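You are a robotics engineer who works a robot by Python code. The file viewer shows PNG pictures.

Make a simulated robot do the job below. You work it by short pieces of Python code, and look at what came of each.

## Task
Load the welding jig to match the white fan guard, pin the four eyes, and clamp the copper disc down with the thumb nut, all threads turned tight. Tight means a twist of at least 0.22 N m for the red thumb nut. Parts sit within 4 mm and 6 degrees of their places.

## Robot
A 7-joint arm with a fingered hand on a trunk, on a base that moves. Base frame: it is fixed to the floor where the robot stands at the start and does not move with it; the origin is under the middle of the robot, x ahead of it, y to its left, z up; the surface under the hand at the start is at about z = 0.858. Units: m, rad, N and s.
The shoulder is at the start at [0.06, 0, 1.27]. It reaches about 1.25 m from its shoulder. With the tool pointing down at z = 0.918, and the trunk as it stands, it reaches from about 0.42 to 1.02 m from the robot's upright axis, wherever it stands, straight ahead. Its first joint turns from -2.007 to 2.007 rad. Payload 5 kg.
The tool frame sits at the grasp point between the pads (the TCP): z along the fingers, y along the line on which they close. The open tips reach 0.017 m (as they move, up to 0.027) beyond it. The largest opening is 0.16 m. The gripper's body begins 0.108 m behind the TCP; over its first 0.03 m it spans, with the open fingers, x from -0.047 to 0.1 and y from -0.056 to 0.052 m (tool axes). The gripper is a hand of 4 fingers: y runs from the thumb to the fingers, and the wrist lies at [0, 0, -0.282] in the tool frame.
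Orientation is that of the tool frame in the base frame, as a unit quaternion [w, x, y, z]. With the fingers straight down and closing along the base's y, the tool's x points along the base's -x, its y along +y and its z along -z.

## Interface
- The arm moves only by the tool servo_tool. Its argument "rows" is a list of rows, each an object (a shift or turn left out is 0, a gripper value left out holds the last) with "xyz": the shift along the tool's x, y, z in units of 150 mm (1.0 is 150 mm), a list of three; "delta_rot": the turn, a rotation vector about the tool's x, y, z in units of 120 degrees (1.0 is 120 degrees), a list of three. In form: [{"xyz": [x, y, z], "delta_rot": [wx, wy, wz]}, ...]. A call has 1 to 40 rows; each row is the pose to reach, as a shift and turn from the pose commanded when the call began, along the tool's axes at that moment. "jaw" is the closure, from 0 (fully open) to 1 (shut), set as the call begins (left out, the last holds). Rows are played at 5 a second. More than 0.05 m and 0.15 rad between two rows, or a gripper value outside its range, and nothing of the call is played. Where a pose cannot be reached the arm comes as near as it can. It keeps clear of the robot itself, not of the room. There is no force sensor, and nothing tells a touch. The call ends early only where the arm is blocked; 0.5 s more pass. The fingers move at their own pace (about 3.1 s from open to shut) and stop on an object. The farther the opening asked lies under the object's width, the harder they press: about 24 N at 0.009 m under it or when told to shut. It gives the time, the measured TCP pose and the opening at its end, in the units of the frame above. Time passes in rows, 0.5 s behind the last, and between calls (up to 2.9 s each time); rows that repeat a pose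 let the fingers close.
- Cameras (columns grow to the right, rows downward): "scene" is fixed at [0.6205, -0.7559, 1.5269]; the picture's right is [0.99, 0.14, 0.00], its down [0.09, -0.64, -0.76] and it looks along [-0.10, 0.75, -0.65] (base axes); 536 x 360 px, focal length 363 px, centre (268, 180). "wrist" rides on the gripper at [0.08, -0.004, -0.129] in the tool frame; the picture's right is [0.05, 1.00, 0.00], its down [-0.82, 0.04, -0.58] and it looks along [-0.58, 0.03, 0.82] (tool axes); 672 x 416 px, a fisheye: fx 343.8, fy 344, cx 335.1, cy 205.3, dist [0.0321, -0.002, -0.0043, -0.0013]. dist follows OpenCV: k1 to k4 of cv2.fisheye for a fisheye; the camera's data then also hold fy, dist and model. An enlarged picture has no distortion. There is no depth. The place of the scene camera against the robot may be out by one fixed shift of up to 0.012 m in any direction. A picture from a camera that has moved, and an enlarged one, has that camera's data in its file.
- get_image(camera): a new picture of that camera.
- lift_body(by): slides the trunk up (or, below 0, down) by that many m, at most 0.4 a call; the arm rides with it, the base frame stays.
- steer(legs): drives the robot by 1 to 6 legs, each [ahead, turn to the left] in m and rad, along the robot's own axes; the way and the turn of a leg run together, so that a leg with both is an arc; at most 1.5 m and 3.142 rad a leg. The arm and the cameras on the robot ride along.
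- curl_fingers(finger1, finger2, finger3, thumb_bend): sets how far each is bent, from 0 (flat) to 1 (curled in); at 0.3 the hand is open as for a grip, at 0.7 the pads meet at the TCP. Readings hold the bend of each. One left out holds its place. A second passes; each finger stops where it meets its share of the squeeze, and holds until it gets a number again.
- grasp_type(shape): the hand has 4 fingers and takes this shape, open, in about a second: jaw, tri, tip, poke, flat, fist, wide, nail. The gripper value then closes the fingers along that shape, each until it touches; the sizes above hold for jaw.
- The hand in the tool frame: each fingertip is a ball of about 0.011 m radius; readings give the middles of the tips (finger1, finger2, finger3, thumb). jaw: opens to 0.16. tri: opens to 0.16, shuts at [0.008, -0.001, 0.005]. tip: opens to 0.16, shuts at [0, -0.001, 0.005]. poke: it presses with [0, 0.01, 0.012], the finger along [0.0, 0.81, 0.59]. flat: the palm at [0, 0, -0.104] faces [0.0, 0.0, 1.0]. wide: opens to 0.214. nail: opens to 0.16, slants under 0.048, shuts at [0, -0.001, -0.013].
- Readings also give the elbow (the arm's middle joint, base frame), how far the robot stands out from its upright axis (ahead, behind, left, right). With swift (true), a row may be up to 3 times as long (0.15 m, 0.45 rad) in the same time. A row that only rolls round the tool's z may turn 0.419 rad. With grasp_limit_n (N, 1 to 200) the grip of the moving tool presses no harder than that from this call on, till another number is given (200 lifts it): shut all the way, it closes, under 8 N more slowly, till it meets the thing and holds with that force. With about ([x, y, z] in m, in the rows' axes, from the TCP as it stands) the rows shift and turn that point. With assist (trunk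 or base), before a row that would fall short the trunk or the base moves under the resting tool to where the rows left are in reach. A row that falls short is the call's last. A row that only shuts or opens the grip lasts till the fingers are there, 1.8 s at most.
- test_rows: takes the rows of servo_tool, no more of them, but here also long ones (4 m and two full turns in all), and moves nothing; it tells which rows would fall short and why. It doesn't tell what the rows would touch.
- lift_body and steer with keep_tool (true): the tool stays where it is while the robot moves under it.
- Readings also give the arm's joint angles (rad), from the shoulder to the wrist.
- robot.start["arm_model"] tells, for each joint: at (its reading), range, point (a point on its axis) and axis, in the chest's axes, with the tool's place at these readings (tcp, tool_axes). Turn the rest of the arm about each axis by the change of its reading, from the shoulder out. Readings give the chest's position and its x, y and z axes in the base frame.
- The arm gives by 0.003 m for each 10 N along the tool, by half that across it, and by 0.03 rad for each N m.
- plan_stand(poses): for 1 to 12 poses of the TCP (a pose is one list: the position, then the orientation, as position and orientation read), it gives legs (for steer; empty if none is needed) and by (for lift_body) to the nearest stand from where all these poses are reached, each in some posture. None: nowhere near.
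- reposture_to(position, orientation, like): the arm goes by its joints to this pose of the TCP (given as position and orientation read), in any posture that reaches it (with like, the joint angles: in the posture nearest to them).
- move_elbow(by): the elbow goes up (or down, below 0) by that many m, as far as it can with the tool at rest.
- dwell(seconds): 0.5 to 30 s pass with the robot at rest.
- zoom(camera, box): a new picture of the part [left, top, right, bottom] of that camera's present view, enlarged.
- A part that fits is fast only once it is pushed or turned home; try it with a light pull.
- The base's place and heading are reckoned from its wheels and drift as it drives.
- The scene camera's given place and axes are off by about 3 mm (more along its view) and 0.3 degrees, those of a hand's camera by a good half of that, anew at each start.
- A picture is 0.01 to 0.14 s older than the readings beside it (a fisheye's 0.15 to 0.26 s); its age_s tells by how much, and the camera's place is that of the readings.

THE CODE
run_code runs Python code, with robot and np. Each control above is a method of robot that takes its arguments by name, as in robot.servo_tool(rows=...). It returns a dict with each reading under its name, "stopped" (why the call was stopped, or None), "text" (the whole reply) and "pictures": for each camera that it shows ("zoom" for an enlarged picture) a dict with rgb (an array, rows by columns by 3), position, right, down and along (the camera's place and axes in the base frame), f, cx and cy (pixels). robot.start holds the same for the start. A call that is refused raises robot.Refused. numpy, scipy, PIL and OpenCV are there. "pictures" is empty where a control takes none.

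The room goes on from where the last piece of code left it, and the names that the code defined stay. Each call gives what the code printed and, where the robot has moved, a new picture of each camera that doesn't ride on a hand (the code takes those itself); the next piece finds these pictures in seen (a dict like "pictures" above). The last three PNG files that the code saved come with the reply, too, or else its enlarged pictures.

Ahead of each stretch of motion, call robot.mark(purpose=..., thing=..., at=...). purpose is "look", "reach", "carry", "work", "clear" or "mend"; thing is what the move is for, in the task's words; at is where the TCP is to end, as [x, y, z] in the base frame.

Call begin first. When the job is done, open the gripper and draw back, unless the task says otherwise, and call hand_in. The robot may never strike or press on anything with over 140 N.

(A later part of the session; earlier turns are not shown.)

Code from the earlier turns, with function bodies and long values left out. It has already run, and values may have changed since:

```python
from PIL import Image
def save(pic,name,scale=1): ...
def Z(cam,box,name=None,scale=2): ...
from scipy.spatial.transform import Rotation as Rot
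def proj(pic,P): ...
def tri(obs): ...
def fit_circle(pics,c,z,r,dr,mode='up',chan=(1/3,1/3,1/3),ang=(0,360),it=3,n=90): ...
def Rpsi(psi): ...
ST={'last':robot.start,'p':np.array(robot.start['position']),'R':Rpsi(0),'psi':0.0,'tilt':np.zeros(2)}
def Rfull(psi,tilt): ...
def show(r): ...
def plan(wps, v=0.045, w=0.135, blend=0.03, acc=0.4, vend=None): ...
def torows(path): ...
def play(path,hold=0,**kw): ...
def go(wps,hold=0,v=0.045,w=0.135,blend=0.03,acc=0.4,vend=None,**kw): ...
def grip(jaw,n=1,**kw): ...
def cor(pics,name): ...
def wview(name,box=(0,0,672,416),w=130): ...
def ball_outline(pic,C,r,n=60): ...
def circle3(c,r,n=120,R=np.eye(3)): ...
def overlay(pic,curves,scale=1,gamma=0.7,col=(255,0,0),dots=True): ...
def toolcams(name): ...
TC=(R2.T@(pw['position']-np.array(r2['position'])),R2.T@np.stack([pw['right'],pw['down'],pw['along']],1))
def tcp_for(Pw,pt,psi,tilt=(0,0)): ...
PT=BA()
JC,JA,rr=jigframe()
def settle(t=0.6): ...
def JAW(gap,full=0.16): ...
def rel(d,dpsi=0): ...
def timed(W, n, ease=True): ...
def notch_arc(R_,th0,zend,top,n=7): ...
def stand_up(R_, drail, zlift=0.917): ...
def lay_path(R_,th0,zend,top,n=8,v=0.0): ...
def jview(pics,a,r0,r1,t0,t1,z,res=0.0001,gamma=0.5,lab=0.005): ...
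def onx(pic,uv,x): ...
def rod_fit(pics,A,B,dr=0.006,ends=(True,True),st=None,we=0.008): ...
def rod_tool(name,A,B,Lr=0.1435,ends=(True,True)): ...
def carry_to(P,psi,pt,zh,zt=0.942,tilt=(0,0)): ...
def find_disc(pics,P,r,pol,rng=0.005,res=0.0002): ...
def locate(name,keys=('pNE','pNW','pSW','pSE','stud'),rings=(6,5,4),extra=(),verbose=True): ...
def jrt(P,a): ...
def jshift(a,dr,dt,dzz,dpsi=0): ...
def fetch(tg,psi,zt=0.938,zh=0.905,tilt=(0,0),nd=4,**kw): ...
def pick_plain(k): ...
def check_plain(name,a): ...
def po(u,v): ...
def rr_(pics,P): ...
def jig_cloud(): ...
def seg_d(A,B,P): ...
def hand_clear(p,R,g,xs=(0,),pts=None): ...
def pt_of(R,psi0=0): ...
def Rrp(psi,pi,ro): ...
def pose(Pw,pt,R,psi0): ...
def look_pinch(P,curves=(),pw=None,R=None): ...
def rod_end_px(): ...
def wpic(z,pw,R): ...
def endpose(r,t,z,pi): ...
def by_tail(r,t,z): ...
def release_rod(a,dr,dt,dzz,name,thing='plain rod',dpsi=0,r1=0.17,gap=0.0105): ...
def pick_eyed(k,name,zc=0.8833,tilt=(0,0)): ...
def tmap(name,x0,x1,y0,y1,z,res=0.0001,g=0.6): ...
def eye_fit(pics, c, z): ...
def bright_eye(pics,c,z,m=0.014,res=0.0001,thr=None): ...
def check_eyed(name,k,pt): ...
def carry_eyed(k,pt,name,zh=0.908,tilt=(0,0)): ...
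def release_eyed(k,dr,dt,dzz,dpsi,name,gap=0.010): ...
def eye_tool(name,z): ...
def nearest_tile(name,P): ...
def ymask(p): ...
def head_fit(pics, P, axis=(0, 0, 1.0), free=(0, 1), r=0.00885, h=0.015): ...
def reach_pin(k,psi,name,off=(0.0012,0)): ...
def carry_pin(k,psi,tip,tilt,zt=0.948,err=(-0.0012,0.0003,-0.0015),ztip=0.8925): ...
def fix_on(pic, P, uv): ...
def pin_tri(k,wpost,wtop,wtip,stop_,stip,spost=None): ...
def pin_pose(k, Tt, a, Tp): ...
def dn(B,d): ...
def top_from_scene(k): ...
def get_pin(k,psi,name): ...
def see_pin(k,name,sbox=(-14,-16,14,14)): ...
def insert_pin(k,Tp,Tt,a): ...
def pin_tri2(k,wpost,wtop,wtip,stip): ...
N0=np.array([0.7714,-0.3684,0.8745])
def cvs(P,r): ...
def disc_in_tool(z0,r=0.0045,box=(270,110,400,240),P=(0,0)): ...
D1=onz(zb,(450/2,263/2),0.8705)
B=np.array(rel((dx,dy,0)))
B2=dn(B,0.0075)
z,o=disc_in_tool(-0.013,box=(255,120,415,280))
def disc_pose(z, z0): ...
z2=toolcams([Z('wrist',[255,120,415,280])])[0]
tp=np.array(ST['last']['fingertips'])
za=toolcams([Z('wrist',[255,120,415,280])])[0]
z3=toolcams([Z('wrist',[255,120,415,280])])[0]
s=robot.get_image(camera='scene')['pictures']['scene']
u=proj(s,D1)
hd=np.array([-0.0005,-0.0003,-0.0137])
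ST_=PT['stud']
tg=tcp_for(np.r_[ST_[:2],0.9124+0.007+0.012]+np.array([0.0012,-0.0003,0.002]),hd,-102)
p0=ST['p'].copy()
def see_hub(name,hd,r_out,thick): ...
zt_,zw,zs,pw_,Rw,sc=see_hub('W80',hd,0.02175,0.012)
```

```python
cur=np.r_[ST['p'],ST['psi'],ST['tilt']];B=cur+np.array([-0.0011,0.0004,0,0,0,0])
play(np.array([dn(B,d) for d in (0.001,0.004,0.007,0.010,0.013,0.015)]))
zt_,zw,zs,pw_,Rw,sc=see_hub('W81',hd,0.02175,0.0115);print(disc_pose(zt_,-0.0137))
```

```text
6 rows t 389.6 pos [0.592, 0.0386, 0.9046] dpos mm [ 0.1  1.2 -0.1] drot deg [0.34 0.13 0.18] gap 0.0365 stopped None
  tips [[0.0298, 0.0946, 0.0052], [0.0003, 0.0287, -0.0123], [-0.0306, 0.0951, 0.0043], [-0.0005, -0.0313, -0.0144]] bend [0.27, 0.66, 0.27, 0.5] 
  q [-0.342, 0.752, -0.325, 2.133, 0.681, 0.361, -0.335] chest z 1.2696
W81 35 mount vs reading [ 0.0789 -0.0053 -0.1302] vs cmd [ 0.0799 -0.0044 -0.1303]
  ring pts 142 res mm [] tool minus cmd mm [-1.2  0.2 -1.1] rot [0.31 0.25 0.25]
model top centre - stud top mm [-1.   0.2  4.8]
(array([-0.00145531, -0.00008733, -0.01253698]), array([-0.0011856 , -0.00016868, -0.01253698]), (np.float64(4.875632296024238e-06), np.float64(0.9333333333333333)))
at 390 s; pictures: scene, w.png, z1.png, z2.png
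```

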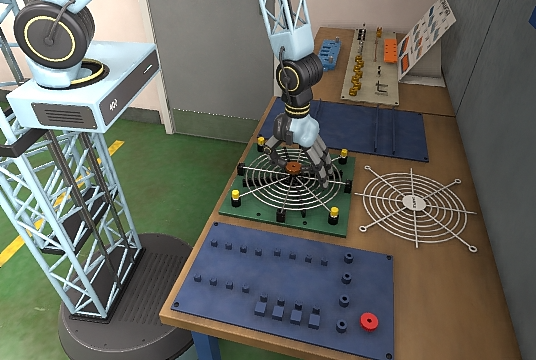

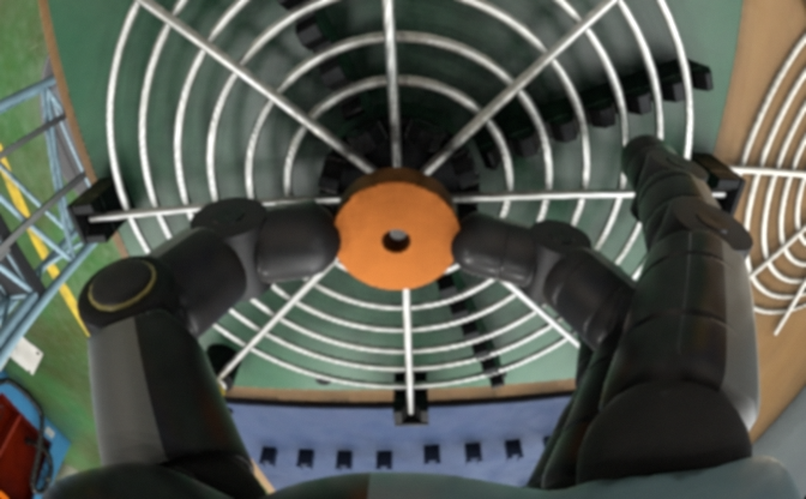

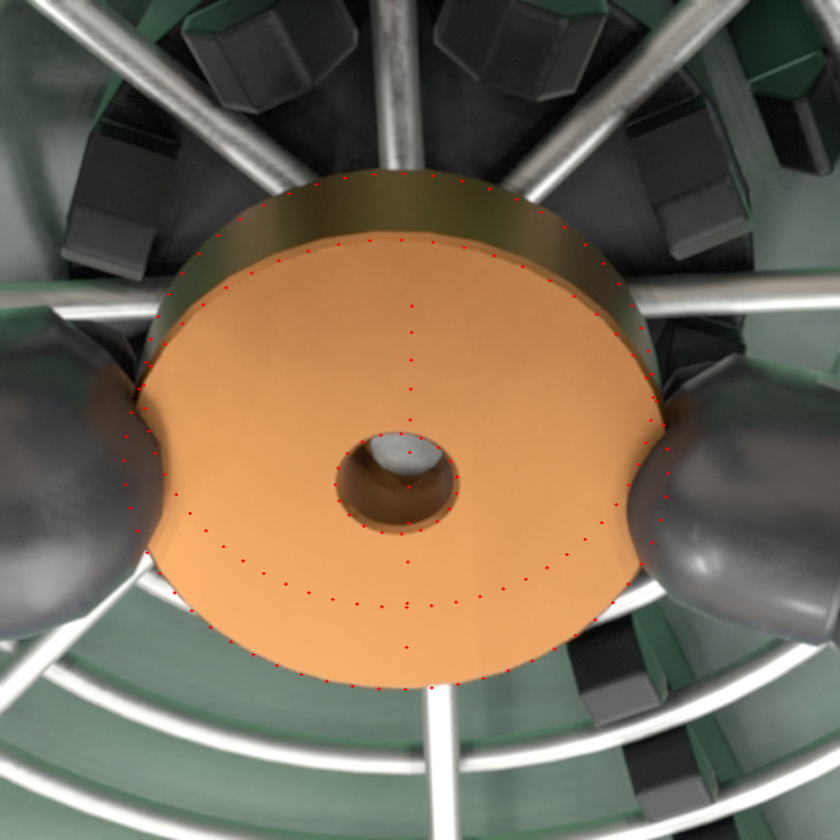

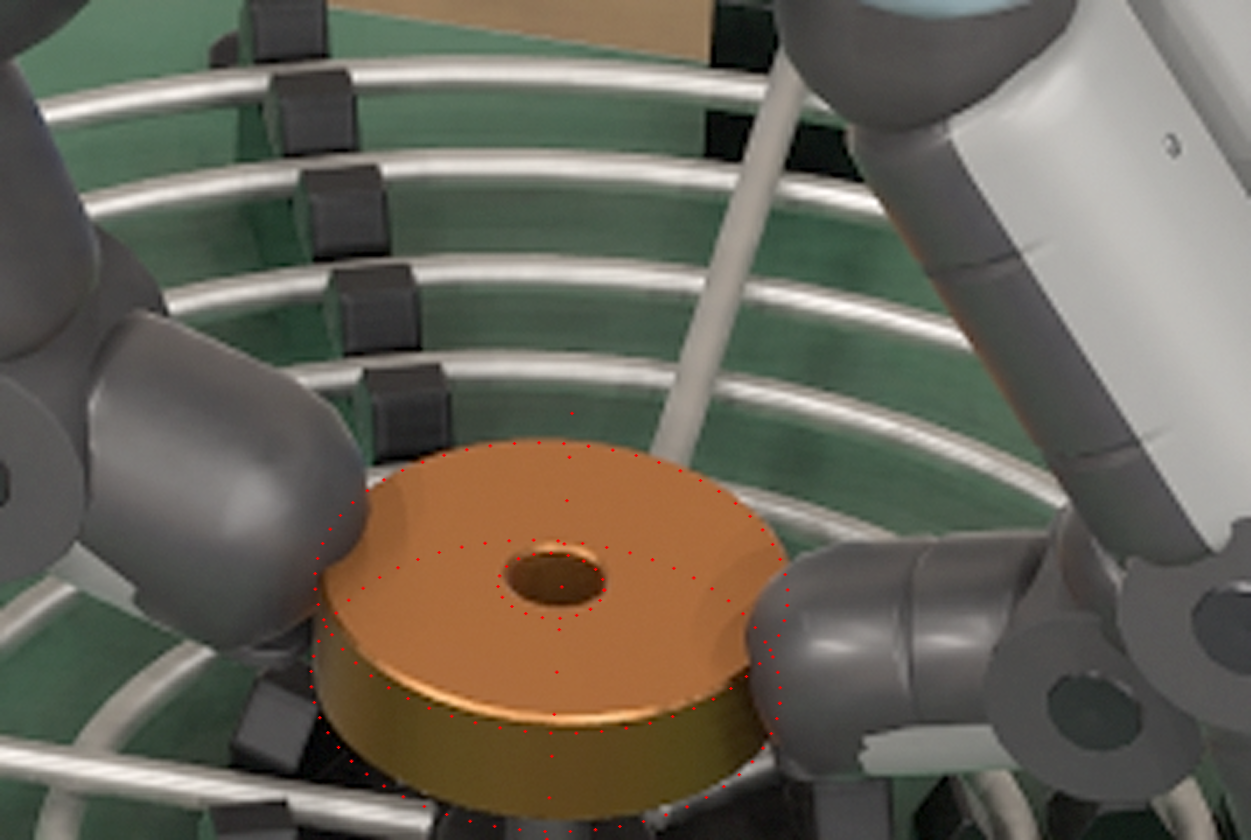

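```python
B=B+np.array([0.0006,-0.0001,0,0,0,0])
play(np.array([dn(B,d) for d in (0.0155,0.017,0.020,0.023,0.0255)]),grasp_limit_n=5)
robot.mark(purpose='clear',thing='copper disc',at=list(ST['p']))
grip(JAW(0.0475),2)
settle(0.5)
zt_,zw,zs,pw_,Rw,sc=see_hub('W82',hd,0.02175,0.0115);print(disc_pose(zt_,-0.009))
def hub_scene(ztop,r,fn='z2.png',extra=()):
    s=robot.get_image(camera='scene')['pictures']['scene'];u=proj(s,np.r_[PT['stud'][:2],0.9]);zs=cor([Z('scene',[int(u[0]-21),int(u[1]-15),int(u[0]+21),int(u[1]+13)])],'S')[0]
    Image.fromarray(overlay(zs,[circle3(np.r_[PT['stud'][:2],ztop],r,60),PT['stud']]+list(extra),840/zs['rgb'].shape[0])).save(fn);return zs
zs=hub_scene(0.8997,0.02175)
```

```text
5 rows t 391.1 pos [0.5927, 0.0371, 0.8952] dpos mm [ 0.2 -0.2  1. ] drot deg [-0.32  0.03  0.18] gap 0.0377 stopped None
  tips [[0.0303, 0.0971, 0.0036], [-0.0001, 0.0301, -0.0104], [-0.0297, 0.0973, 0.0025], [0.0, -0.0318, -0.0134]] bend [0.25, 0.65, 0.25, 0.5] 
  q [-0.326, 0.766, -0.302, 2.135, 0.693, 0.33, -0.349] chest z 1.2695
2 rows t 392.7 pos [0.5928, 0.0365, 0.8955] dpos mm [ 0.3 -0.8  1.3] drot deg [-0.22  0.27  0.18] gap 0.0493 stopped None
  tips [[0.0303, 0.0971, 0.0036], [0.0003, 0.0353, -0.0118], [-0.0297, 0.0973, 0.0025], [0.0007, -0.0372, -0.0139]] bend [0.25, 0.62, 0.25, 0.45] 
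  q [-0.326, 0.768, -0.302, 2.131, 0.693, 0.333, -0.347] chest z 1.2696
settled t 393.3 pos [0.5928, 0.0365, 0.8956] dpos mm [ 0.3 -0.8  1.4] drot deg [-0.45  0.37  0.18] gap 0.0493 stopped None
  tips [[0.0306, 0.0971, 0.0041], [0.0003, 0.0353, -0.0118], [-0.0297, 0.0973, 0.0025], [0.0007, -0.0372, -0.0139]] bend [0.25, 0.62, 0.25, 0.45] 
  q [-0.325, 0.766, -0.3, 2.133, 0.695, 0.332, -0.349] chest z 1.2696
W82 35 mount vs reading [ 0.0819 -0.004  -0.1287] vs cmd [ 0.0804 -0.0043 -0.1306]
  ring pts 151 res mm [] tool minus cmd mm [-0.2  0.7 -0.5] rot [-0.35  0.36  0.22]
model top centre - stud top mm [ 0.4  0.6 -5.1]
(array([-0.00149231, -0.00039044, -0.00514718]), array([-0.00139441, -0.0003426 , -0.00514718]), (np.float64(2.5160589031576752e-06), np.float64(1.0)))
at 393 s; pictures: scene, w.png, z1.png, z2.png
```

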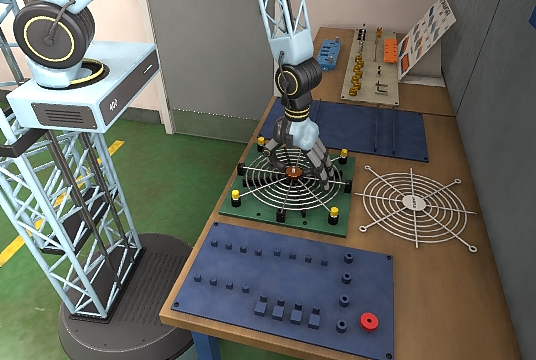

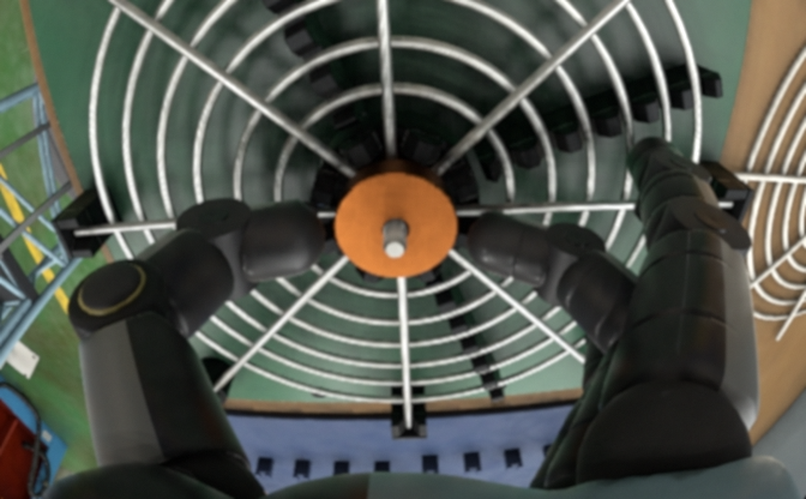

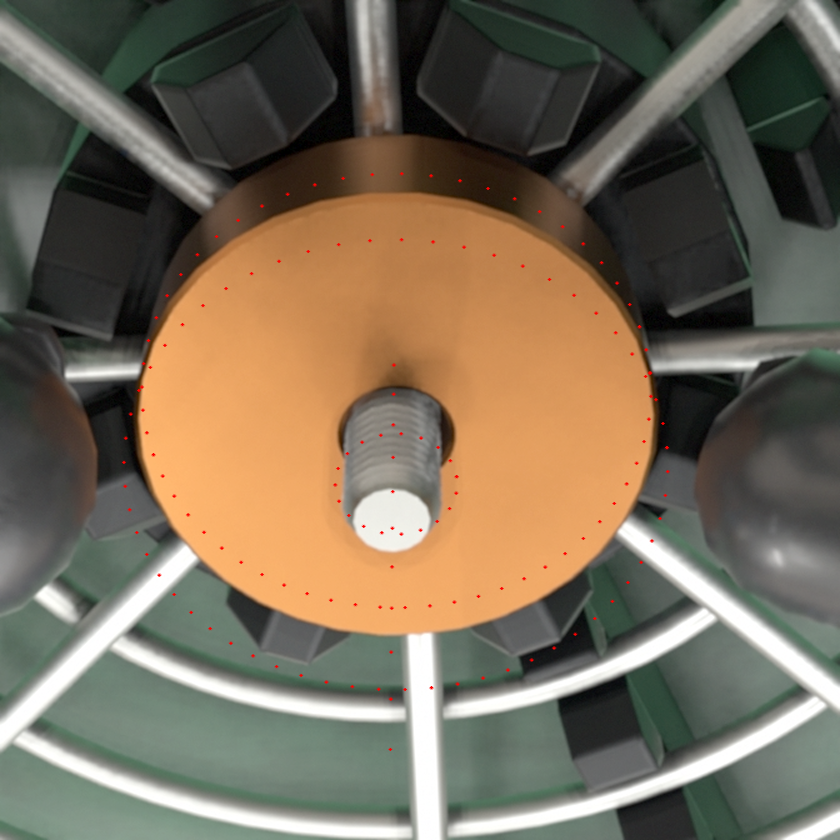

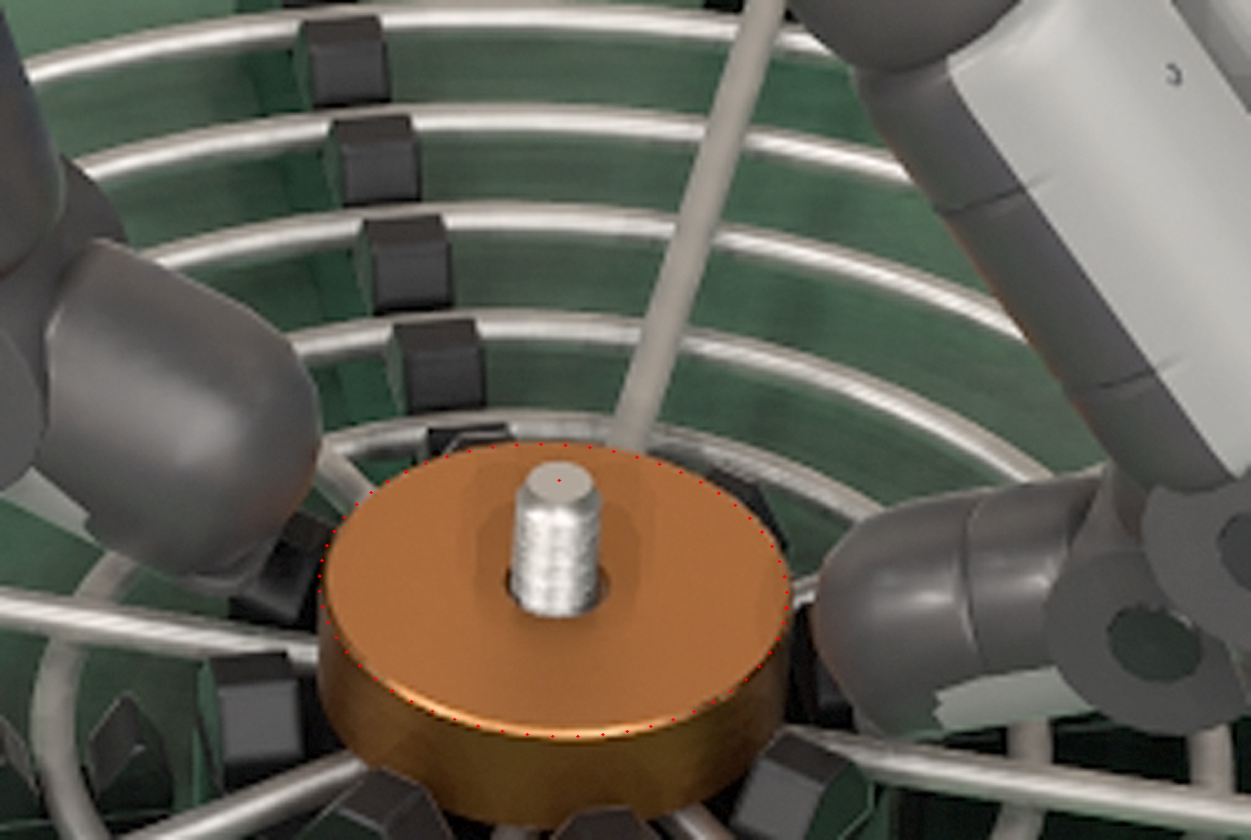

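```python
s=robot.get_image(camera='scene')['pictures']['scene'];u=proj(s,N0-[0,0,0.005]);zn=cor([Z('scene',[int(u[0]-20),int(u[1]-14),int(u[0]+20),int(u[1]+16)])],'S')[0]
o=fit_circle([zn],N0,0.8745,0.0043,0.002,'up',chan=(0,0.5,0.5));print(o);N1=o[0];assert np.linalg.norm(N1-N0)<0.003
c=np.array([N1[0]+0.0012,N1[1]+0.0003,0.900]);p0=ST['p'].copy()
robot.mark(purpose='clear',thing='copper disc',at=[0.615,-0.015,0.955])
go([(p0[0],p0[1],0.945,-102),(0.615,-0.015,0.955,-102)],blend=0.025,acc=0.3)
robot.mark(purpose='reach',thing='thumb nut',at=[c[0],c[1],0.876])
r=robot.grasp_type(shape='tip');ST['last']=r;show(r)
play(timed([(0.70,-0.205,0.955,-103),(c[0]-0.008,c[1]+0.018,0.94,-104),(c[0],c[1],0.915,-104),(*c,-104)],16,ease='cos'),jaw=JAW(0.044),grasp_limit_n=20)
settle(0.6)
f=wview('W83',w=110);save(f,'w.png',1.5)
def nut_in_tool(z0,box=(275,95,395,215),P=(0,0)):
    z=toolcams([Z('wrist',list(box))])[0];o=fit_circle([z],P,z0,0.0043,0.003,'up',chan=(0.2,0.4,0.4));return z,o
zt0=ST['last']['position'][2]-0.0007-0.8745
z,o=nut_in_tool(zt0);print(zt0,o)
Image.fromarray(overlay(z,[circle3(o[0],0.0043,20),circle3(o[0],0.016,60),circle3(o[0]+[0,0,0.011],0.0165,60),np.array([[0,0,zt0]])],1.3)).save('z1.png')
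Image.fromarray(overlay(zn,[circle3(N1,0.016,60),circle3(N1-[0,0,0.011],0.0165,60),circle3(N1-[0,0,0.016],0.0165,60)],2)).save('z2.png')
```

```text
(array([ 0.77151948, -0.36845533,  0.8745    ]), np.float64(0.004368464152478281), np.float64(1.034723203366568e-06), np.float64(1.0))
5 rows t 394.6 pos [0.6158, -0.0137, 0.9538] dpos mm [ 0.8  1.3 -1.2] drot deg [0.28 0.38 0.02] gap 0.0481 stopped None
  tips [[0.0294, 0.1254, -0.0155], [0.0, 0.0339, -0.012], [-0.0301, 0.1239, -0.0139], [0.0007, -0.0372, -0.0139]] bend [0.01, 0.62, 0.01, 0.45] 
  q [-0.319, 0.691, -0.422, 2.093, 0.614, 0.482, -0.361] chest z 1.2696
t 395.5 pos [0.6162, -0.0138, 0.9539] dpos mm [ 1.2  1.2 -1.1] drot deg [0.2  0.31 0.02] gap 0.1574 stopped None
  tips [[0.0294, 0.1254, -0.0155], [-0.0002, 0.0856, 0.0072], [-0.0301, 0.1239, -0.0139], [0.0002, -0.0876, 0.005]] bend [0.01, 0.32, 0.01, 0.32] 
  q [-0.321, 0.691, -0.424, 2.093, 0.614, 0.48, -0.36] chest z 1.2696
16 rows t 399.1 pos [0.7725, -0.3707, 0.9001] dpos mm [-0.2 -2.5  0.1] drot deg [ 0.    0.   -0.03] gap 0.0434 stopped None
  tips [[0.0294, 0.1254, -0.0155], [0.0007, 0.0321, 0.0065], [-0.0302, 0.123, -0.0134], [-0.0001, -0.0347, 0.0039]] bend [0.01, 0.59, 0.02, 0.59] 
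  q [0.22, 1.093, -0.438, 1.335, 0.534, 0.829, -0.569] chest z 1.27
settled t 399.7 pos [0.7727, -0.3703, 0.8998] dpos mm [-0.  -2.1 -0.2] drot deg [ 0.    0.   -0.03] gap 0.0434 stopped None
  tips [[0.0294, 0.1254, -0.0155], [0.0007, 0.0321, 0.0065], [-0.0302, 0.123, -0.0134], [-0.0001, -0.0347, 0.0039]] bend [0.01, 0.59, 0.02, 0.59] 
  q [0.22, 1.093, -0.438, 1.337, 0.534, 0.827, -0.569] chest z 1.27
W83 35 mount vs reading [ 0.0812 -0.0053 -0.1294] vs cmd [ 0.0791 -0.0048 -0.1292]
0.024599999999999955 (array([0.00097986, 0.00003811, 0.0246    ]), np.float64(0.004376804067310114), np.float64(3.297966066906355e-12), np.float64(1.0))
at 400 s; pictures: scene, w.png, z1.png, z2.png
```

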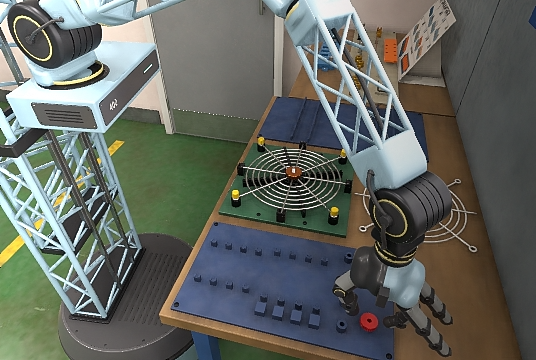

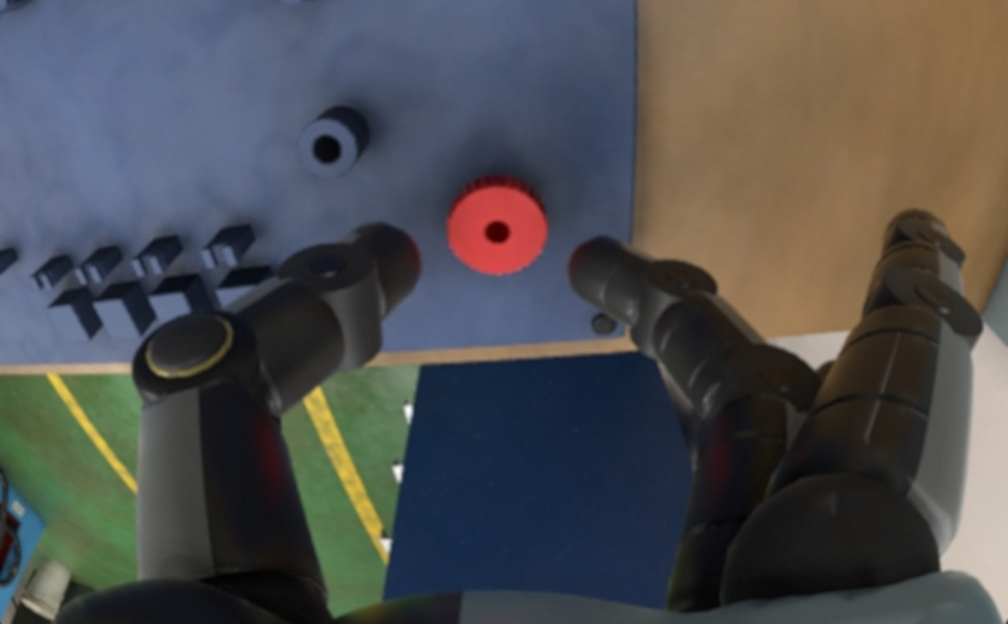

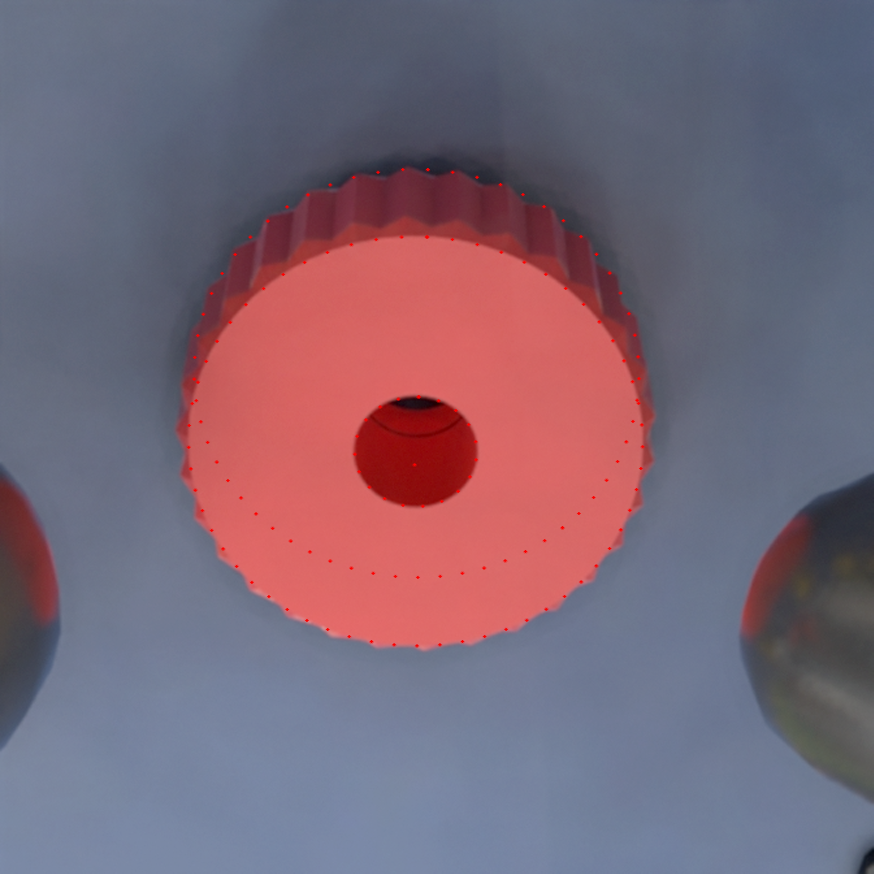

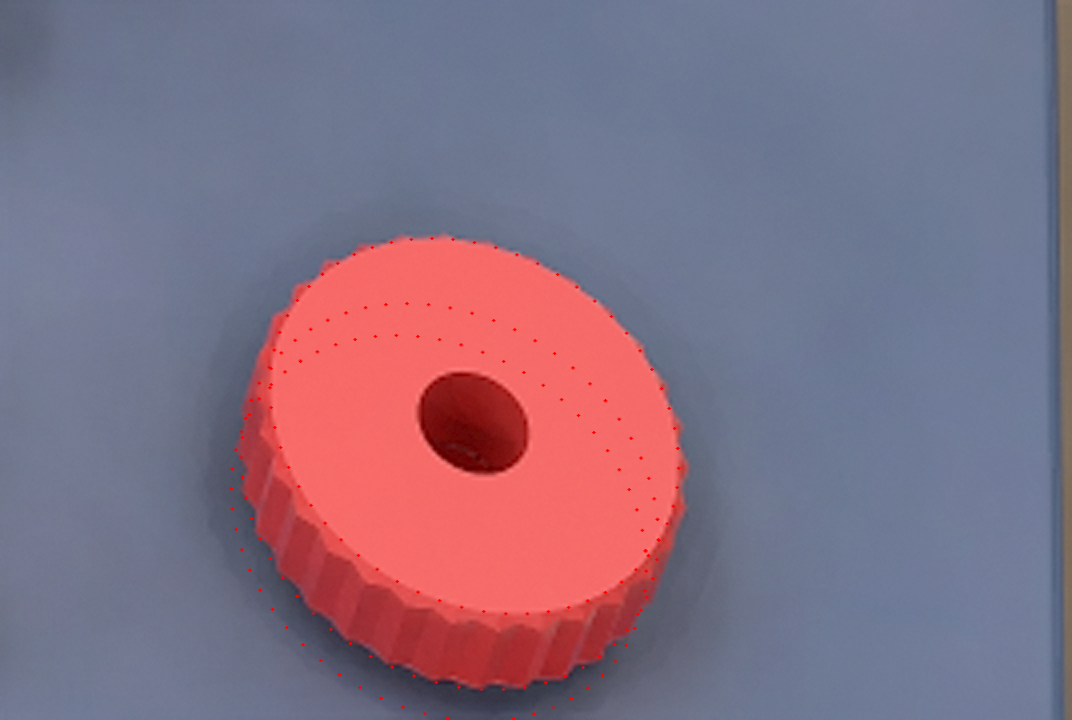

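```python
B=np.array(rel((0.0008,0,0)));B[2]=0.8757
robot.mark(purpose='reach',thing='thumb nut',at=list(B[:3]))
play(timed([B],5,ease='cos'))
r=grip(1.0,3,grasp_limit_n=20)
z,o=nut_in_tool(0.001,box=(275,115,395,235));print(o)
Image.fromarray(overlay(z,[circle3(o[0],0.0043,20),circle3(o[0],0.016,60)],1.3)).save('z1.png')
S0=PT['stud']
for ps in (60,80,100):
    a=plan([(*B[:2],0.95,-103),(S0[0],S0[1],0.95,ps-2),(S0[0],S0[1],0.93,ps)])
    print(ps,len(a),robot.test_rows(rows=torows(a))['text'][:300])
```

```text
5 rows t 401.2 pos [0.7744, -0.3675, 0.8765] dpos mm [ 1.5 -0.1  0.8] drot deg [ 0.09  0.07 -0.19] gap 0.044 stopped None
  tips [[0.0294, 0.1254, -0.0155], [0.0007, 0.0321, 0.0065], [-0.0302, 0.123, -0.0134], [-0.0001, -0.0347, 0.0039]] bend [0.01, 0.59, 0.02, 0.59] 
  q [0.218, 1.129, -0.438, 1.323, 0.555, 0.812, -0.578] chest z 1.271
3 rows t 402.4 pos [0.7724, -0.3672, 0.8771] dpos mm [-0.5  0.2  1.4] drot deg [ 0.23 -0.11 -0.03] gap 0.0306 stopped None
  tips [[0.0294, 0.1254, -0.0155], [0.0006, 0.025, 0.0065], [-0.0302, 0.123, -0.0134], [-0.0003, -0.0288, 0.0045]] bend [0.01, 0.63, 0.02, 0.62] 
  q [0.218, 1.129, -0.44, 1.323, 0.553, 0.815, -0.576] chest z 1.2709
(array([-0.0005153 , -0.00092678,  0.001     ]), np.float64(0.0043556626663696), np.float64(3.297966066906355e-12), np.float64(1.0))
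60 25 every row is in reach
fingertips at the last pose, as now bent (base frame): [[0.468, 0.073, 0.945], [0.57, 0.049, 0.924], [0.5, 0.124, 0.943], [0.617, 0.022, 0.926]]
80 27 every row is in reach
fingertips at the last pose, as now bent (base frame): [[0.463, 0.029, 0.944], [0.567, 0.041, 0.924], [0.475, 0.087, 0.943], [0.62, 0.031, 0.926]]
100 30 every row is in reach
fingertips at the last pose, as now bent (base frame): [[0.474, -0.015, 0.944], [0.567, 0.032, 0.924], [0.465, 0.045, 0.943], [0.62, 0.042, 0.926]]
at 402 s; pictures: scene, z1.png
```

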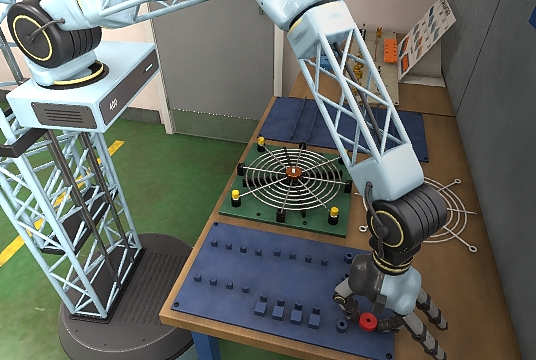

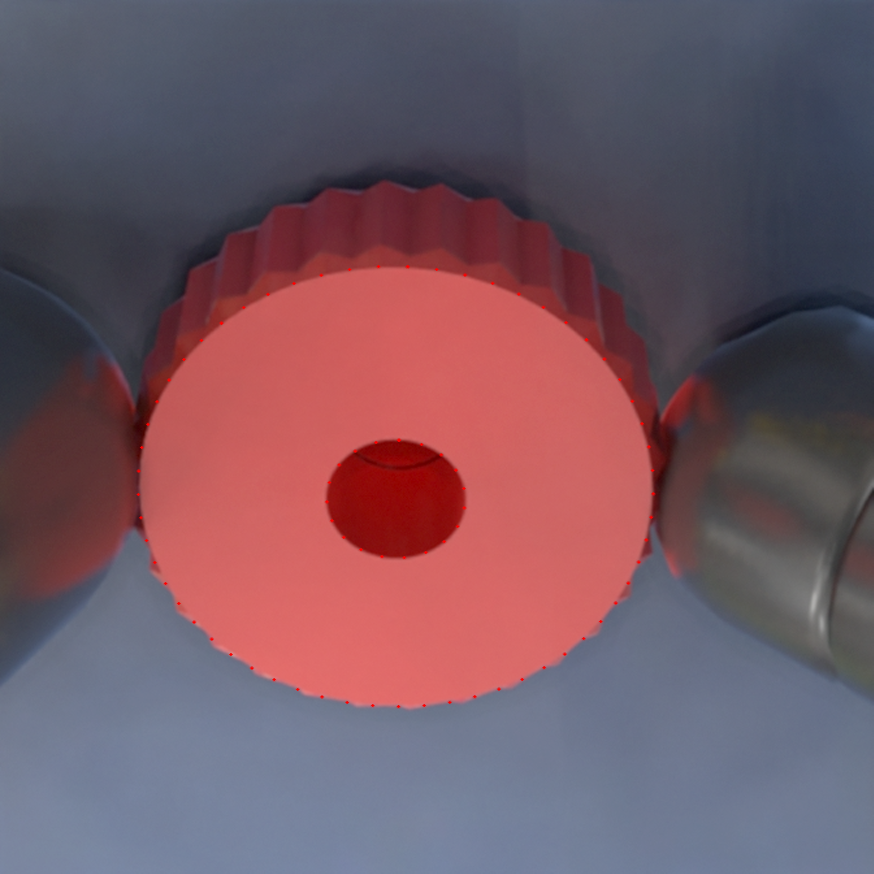

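```python
settle(0.8)
z,o=nut_in_tool(0.001,box=(275,115,395,235));print(o)
Image.fromarray(overlay(z,[circle3(o[0],0.0043,20),circle3(o[0],0.016,60)],1.3)).save('z1.png')
```

```text
settled t 403.2 pos [0.7728, -0.3677, 0.8755] dpos mm [-0.1 -0.3 -0.2] drot deg [ 0.14 -0.18 -0.03] gap 0.0306 stopped None
  tips [[0.0298, 0.1058, -0.001], [0.0, 0.0234, 0.0049], [-0.03, 0.1052, 0.0005], [-0.0001, -0.027, 0.0029]] bend [0.18, 0.64, 0.17, 0.62] 
  q [0.218, 1.129, -0.44, 1.323, 0.555, 0.813, -0.578] chest z 1.2709
(array([-0.00115828, -0.00122589,  0.001     ]), np.float64(0.004385720327793441), np.float64(3.297966066906355e-12), np.float64(1.0))
at 403 s; pictures: scene, z1.png
```

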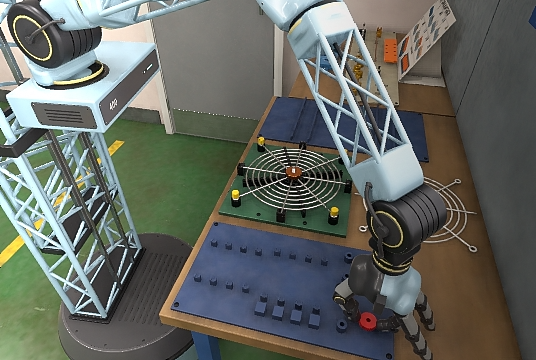

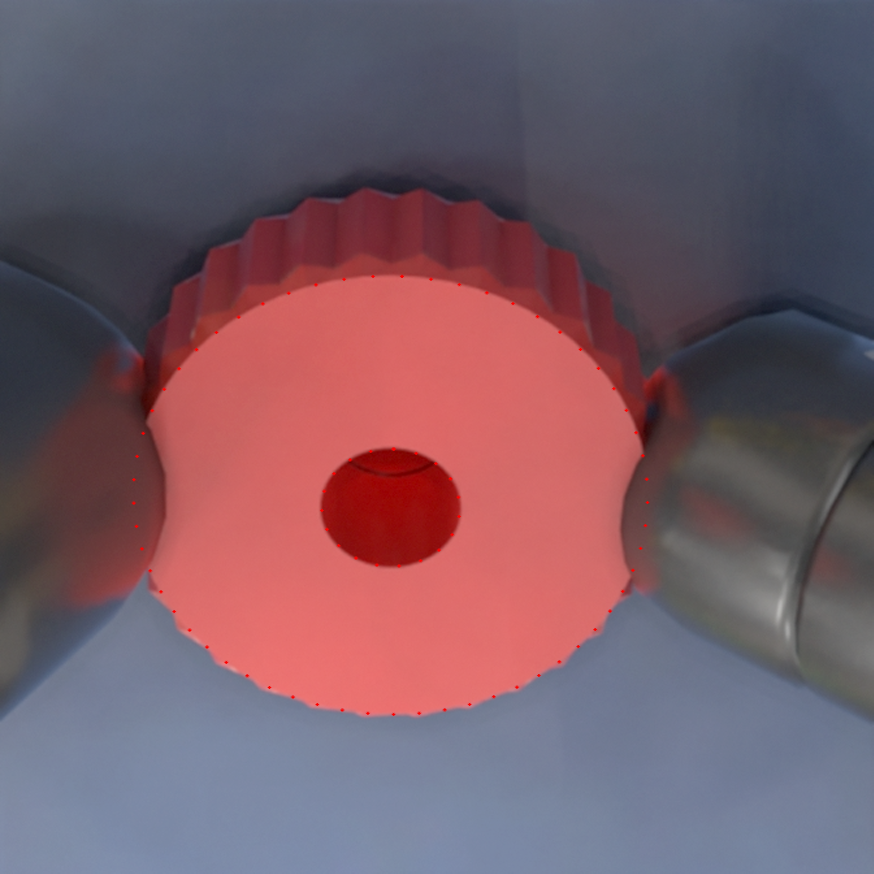

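```python
hn=np.array([-0.001,-0.0012,0.0008]);PS0=78
tg=tcp_for(np.r_[S0[:2],0.9124+0.006+0.016]+np.array([0.001,-0.0003,0.001]),hn,PS0)
robot.mark(purpose='carry',thing='thumb nut',at=[tg[0],tg[1],0.927])
p0=ST['p'].copy()
go([(p0[0],p0[1],0.955,-102),(tg[0],tg[1],0.955,PS0-3),(*tg,PS0)],vend=0.25,blend=0.03,acc=0.25,w=0.14)
settle(0.6)
def see_nut(name):
    f=wview(name,w=110);save(f,'w.png',1.2)
    o,pw_,Rw=locate(name,keys=[],rings=(6,5,4,3,2),verbose=False)
    zt_,h=nut_in_tool(hn[2],box=(270,105,400,235));zw=wpic(zt_,pw_,Rw)
    oo=fit_circle([zt_],h[0],hn[2],0.016,0.0012,'down',chan=(0,0.5,0.5),ang=(-50,50));print('hole in tool',np.round(h[0],4),round(h[1],5),'rim',np.round(oo[0],4),round(oo[1],5))
    s=robot.get_image(camera='scene')['pictures']['scene'];u=proj(s,S0+[0,0,0.004])
    zs=cor([Z('scene',[int(u[0]-19),int(u[1]-14),int(u[0]+19),int(u[1]+12)])],'S')[0]
    H=pw_+Rw@h[0];cv=[circle3(H,0.0043,20),circle3(H,0.016,60),np.linspace(np.r_[S0[:2],0.9024],np.r_[S0[:2],0.9374],8),circle3(np.r_[S0[:2],0.8997],0.02175,60)]
    sc=840/zw['rgb'].shape[0],840/zs['rgb'].shape[0]
    Image.fromarray(overlay(zw,cv,sc[0],0.7)).save('z1.png');Image.fromarray(overlay(zs,cv,sc[1],0.7)).save('z2.png')
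    Hs=fit_circle([zs],H,H[2],0.0043,0.0025,'up',chan=(0.2,0.4,0.4));T,res=tri([(zw,proj(zw,H)),(zs,proj(zs,Hs[0]))])
    print('top centre - stud top: wrist',np.round((H-S0)*1e3,1),'scene',np.round((Hs[0]-S0)*1e3,1),'tri',np.round((T-S0)*1e3,1),np.round(res*1e3,2));return zt_,zw,zs,pw_,Rw,T
zt_,zw,zs,pw_,Rw,T=see_nut('W84')
print(ST['last']['text'])
```

```text
27 rows t 409.1 pos [0.5926, 0.0356, 0.9368] dpos mm [ 1.6 -0.2  0.6] drot deg [-0.12 -0.39  0.09] gap 0.0297 stopped None
  tips [[0.0294, 0.0993, 0.003], [0.0004, 0.0234, 0.0061], [-0.0306, 0.1026, 0.0017], [-0.0001, -0.027, 0.0029]] bend [0.23, 0.64, 0.18, 0.62] 
  q [0.138, 0.674, 0.236, 2.147, -0.401, 0.361, -2.501] chest z 1.2693
settled t 409.7 pos [0.5929, 0.0354, 0.9363] dpos mm [ 1.9 -0.4  0.1] drot deg [ 0.16 -0.02 -0.39] gap 0.0297 stopped None
  tips [[0.0294, 0.0993, 0.003], [0.0004, 0.0234, 0.0061], [-0.0306, 0.1026, 0.0017], [-0.0001, -0.027, 0.0029]] bend [0.23, 0.64, 0.18, 0.62] 
  q [0.126, 0.672, 0.227, 2.147, -0.41, 0.361, -2.498] chest z 1.2693
W84 35 mount vs reading [ 0.08   -0.0021 -0.1292] vs cmd [ 0.0801 -0.0042 -0.1293]
  ring pts 317 res mm [] tool minus cmd mm [-1.3 -0.5 -1.8] rot [-0.03 -0.12 -0.12]
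hole in tool [-0.001  -0.0007  0.0008] 0.00435 rim [-0.0002 -0.0007  0.0008] 0.01636
top centre - stud top: wrist [-0.7 -0.7 21.2] scene [-0.6 -1.3 21.2] tri [-0.6 -0.1 20.3] [0.01 0.01]
time_s: 409.7
position: [0.5929, 0.0354, 0.9363]
orientation: [0.001, -0.632, 0.775, -0.001]
finger_gap: 0.0297
shape: tip
bend: [0.23, 0.64, 0.18, 0.62]
fingertips: [[0.0294, 0.0993, 0.003], [0.0004, 0.0234, 0.0061], [-0.0306, 0.1026, 0.0017], [-0.0001, -0.027, 0.0029]]
joint angles: [0.126, 0.672, 0.227, 2.147, -0.41, 0.361, -2.498]
elbow: [0.3985, -0.0311, 1.6335]
trunk travel left (down, up): [-0.625, 0.365]
robot x, y, heading: [0.0015, 0.0032, -0.007]
stands out: [0.674, 0.31, 0.35, 0.35]
chest position: [0.0004, -0.0002, 1.2693]
chest axes: [[1.0, 0.0, -0.0001], [0.0, 1.0, -0.0002], [0.0001, 0.0002, 1.0]]
at 410 s; pictures: scene, w.png, z1.png, z2.png
```

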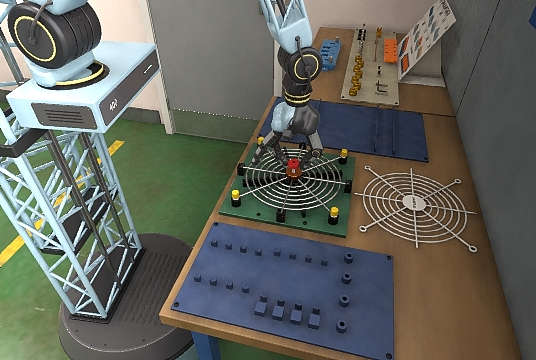

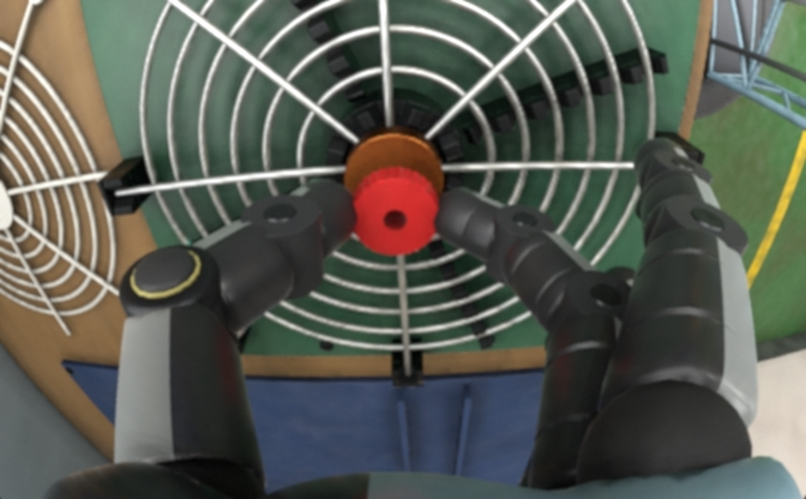

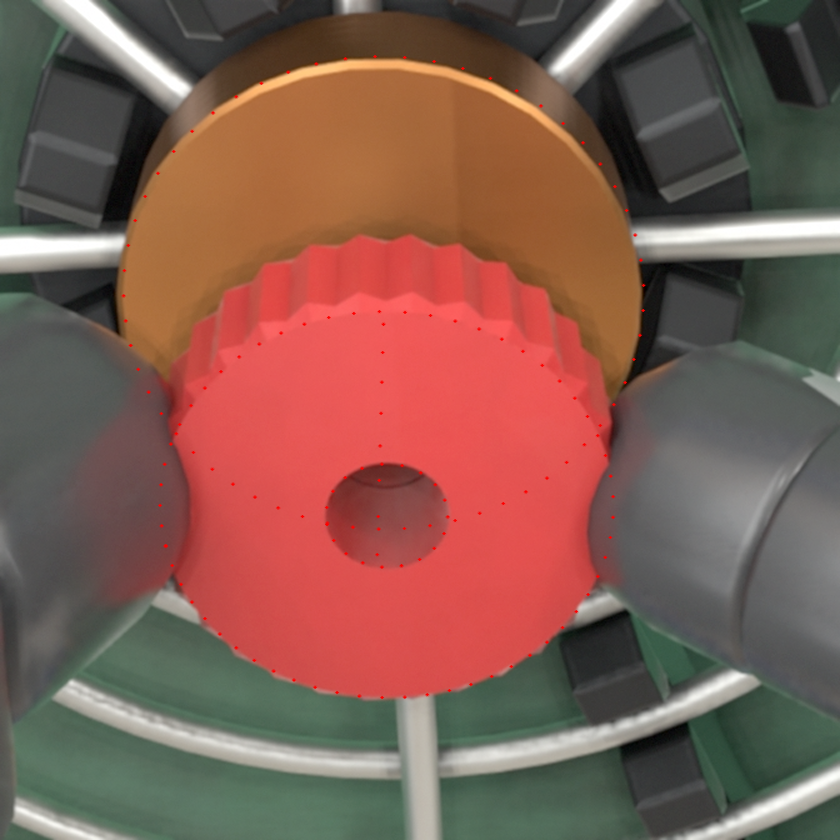

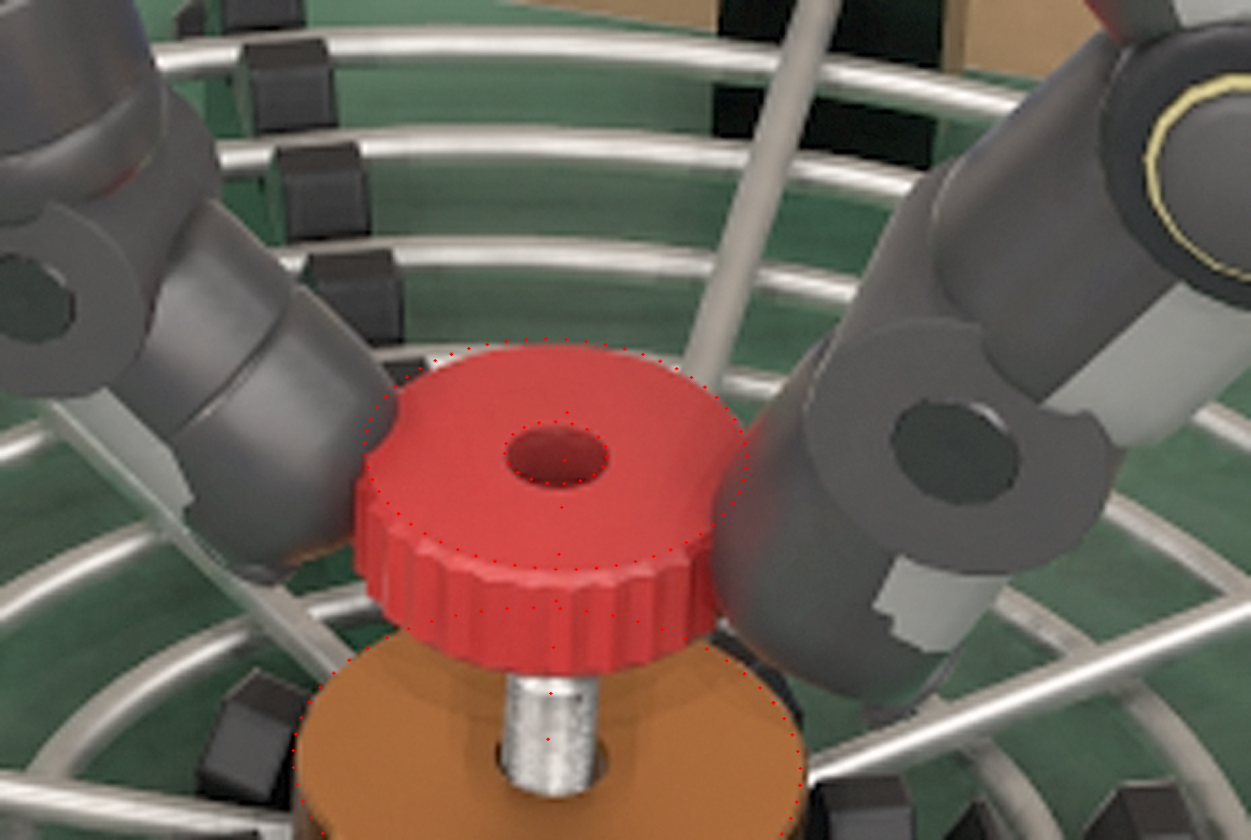

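```python
cur=np.r_[ST['p'],ST['psi'],ST['tilt']];B=cur+np.array([0.0006,0.0002,0,0,0,0]);Ztop0=T[2]
robot.mark(purpose='work',thing='thumb nut',at=[B[0],B[1],0.917])
play(np.array([dn(B,d) for d in (0.001,0.003,0.005,0.007,0.0085)]))
settle(0.5)
zt_,zw,zs,pw_,Rw,T=see_nut('W85')
def spin_path(psi0,psi1,z0,z1,axis,off,step=23.5,ease=(0.4,0.75)):
    d=abs(psi1-psi0);n=1
    while True:
        k=np.arange(n);sp=np.ones(n)
        for i,e in enumerate(ease):
            if i<n: sp[i]=min(sp[i],e);sp[n-1-i]=min(sp[n-1-i],e)
        if sp.sum()*step>=d: break
        n+=1
    f=np.cumsum(sp)/sp.sum();out=[]
    for t in f:
        ps=psi0+(psi1-psi0)*t;p=np.r_[axis[:2],0]-Rpsi(ps)@np.r_[off[:2],0];out.append((p[0],p[1],z0+(z1-z0)*t,ps,0,0))
    return np.array(out)
def torows(path):
    rows=[]
    for a in path:
        d=ST['R'].T@(a[:3]-ST['p']);rv=Rot.from_matrix(ST['R'].T@Rfull(a[3],a[4:6])).as_rotvec()
        if abs(a[3]-ST['psi'])>170 and np.allclose(a[4:6],0,atol=1e-6) and np.allclose(ST['tilt'],0,atol=1e-6): rv=np.array([0,0,np.radians(ST['psi']-a[3])])
        rows.append({'xyz':[float(x) for x in d/0.15],'delta_rot':[float(x) for x in rv/np.radians(120)]})
    return rows
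AX=ST['p']+ST['R']@np.array([-0.001,-0.0007,0]);print(AX)
for p1 in (-200,-250,-282,-310):
    pa=spin_path(78,p1,ST['p'][2],ST['p'][2],ST['p'],(0,0))
    try: print(p1,len(pa),robot.test_rows(rows=torows(pa))['text'][:400])
    except robot.Refused as e: print(p1,'refused',e)
```

```text
5 rows t 411.0 pos [0.5928, 0.0353, 0.9277] dpos mm [ 1.2 -0.7 -0. ] drot deg [ 0.06 -0.25  0.02] gap 0.0297 stopped None
  tips [[0.0294, 0.0993, 0.003], [0.0004, 0.0234, 0.0061], [-0.0306, 0.1026, 0.0017], [-0.0001, -0.027, 0.0029]] bend [0.23, 0.64, 0.18, 0.62] 
  q [0.124, 0.689, 0.223, 2.143, -0.414, 0.347, -2.492] chest z 1.2693
settled t 411.5 pos [0.5927, 0.0352, 0.9278] dpos mm [ 1.1 -0.8  0.1] drot deg [ 0.06 -0.25  0.02] gap 0.0297 stopped None
  tips [[0.0294, 0.0993, 0.003], [0.0004, 0.0234, 0.0061], [-0.0306, 0.1026, 0.0017], [-0.0001, -0.027, 0.0029]] bend [0.23, 0.64, 0.18, 0.62] 
  q [0.124, 0.689, 0.223, 2.143, -0.414, 0.347, -2.492] chest z 1.2693
W85 35 mount vs reading [ 0.0792 -0.0029 -0.1294] vs cmd [ 0.0803 -0.0039 -0.1292]
  ring pts 265 res mm [] tool minus cmd mm [-1.4 -0.5 -1.9] rot [0.02 0.02 0.16]
hole in tool [-0.0009 -0.0007  0.0008] 0.00439 rim [ 0.0013 -0.0007  0.0008] 0.01526
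top centre - stud top: wrist [-0.2 -0.6 12.6] scene [-0.4 -0.1 12.6] tri [-0.4 -1.1 13.3] [0.05 0.05]
[0.59253492 0.03683405 0.9277    ]
-200 14 every row is in reach
fingertips at the last pose, as now bent (base frame): [[0.586, -0.068, 0.924], [0.584, 0.014, 0.921], [0.528, -0.051, 0.925], [0.601, 0.061, 0.924]]
-250 16 every row is in reach
fingertips at the last pose, as now bent (base frame): [[0.509, -0.026, 0.924], [0.57, 0.028, 0.921], [0.485, 0.029, 0.925], [0.617, 0.045, 0.924]]
-282 18 every row is in reach
fingertips at the last pose, as now bent (base frame): [[0.489, 0.027, 0.924], [0.569, 0.04, 0.921], [0.497, 0.086, 0.925], [0.618, 0.03, 0.924]]
-310 19 every row is in reach
fingertips at the last pose, as now bent (base frame): [[0.496, 0.076, 0.924], [0.574, 0.05, 0.921], [0.532, 0.125, 0.925], [0.612, 0.018, 0.924]]
at 412 s; pictures: scene, w.png, z1.png, z2.png
```

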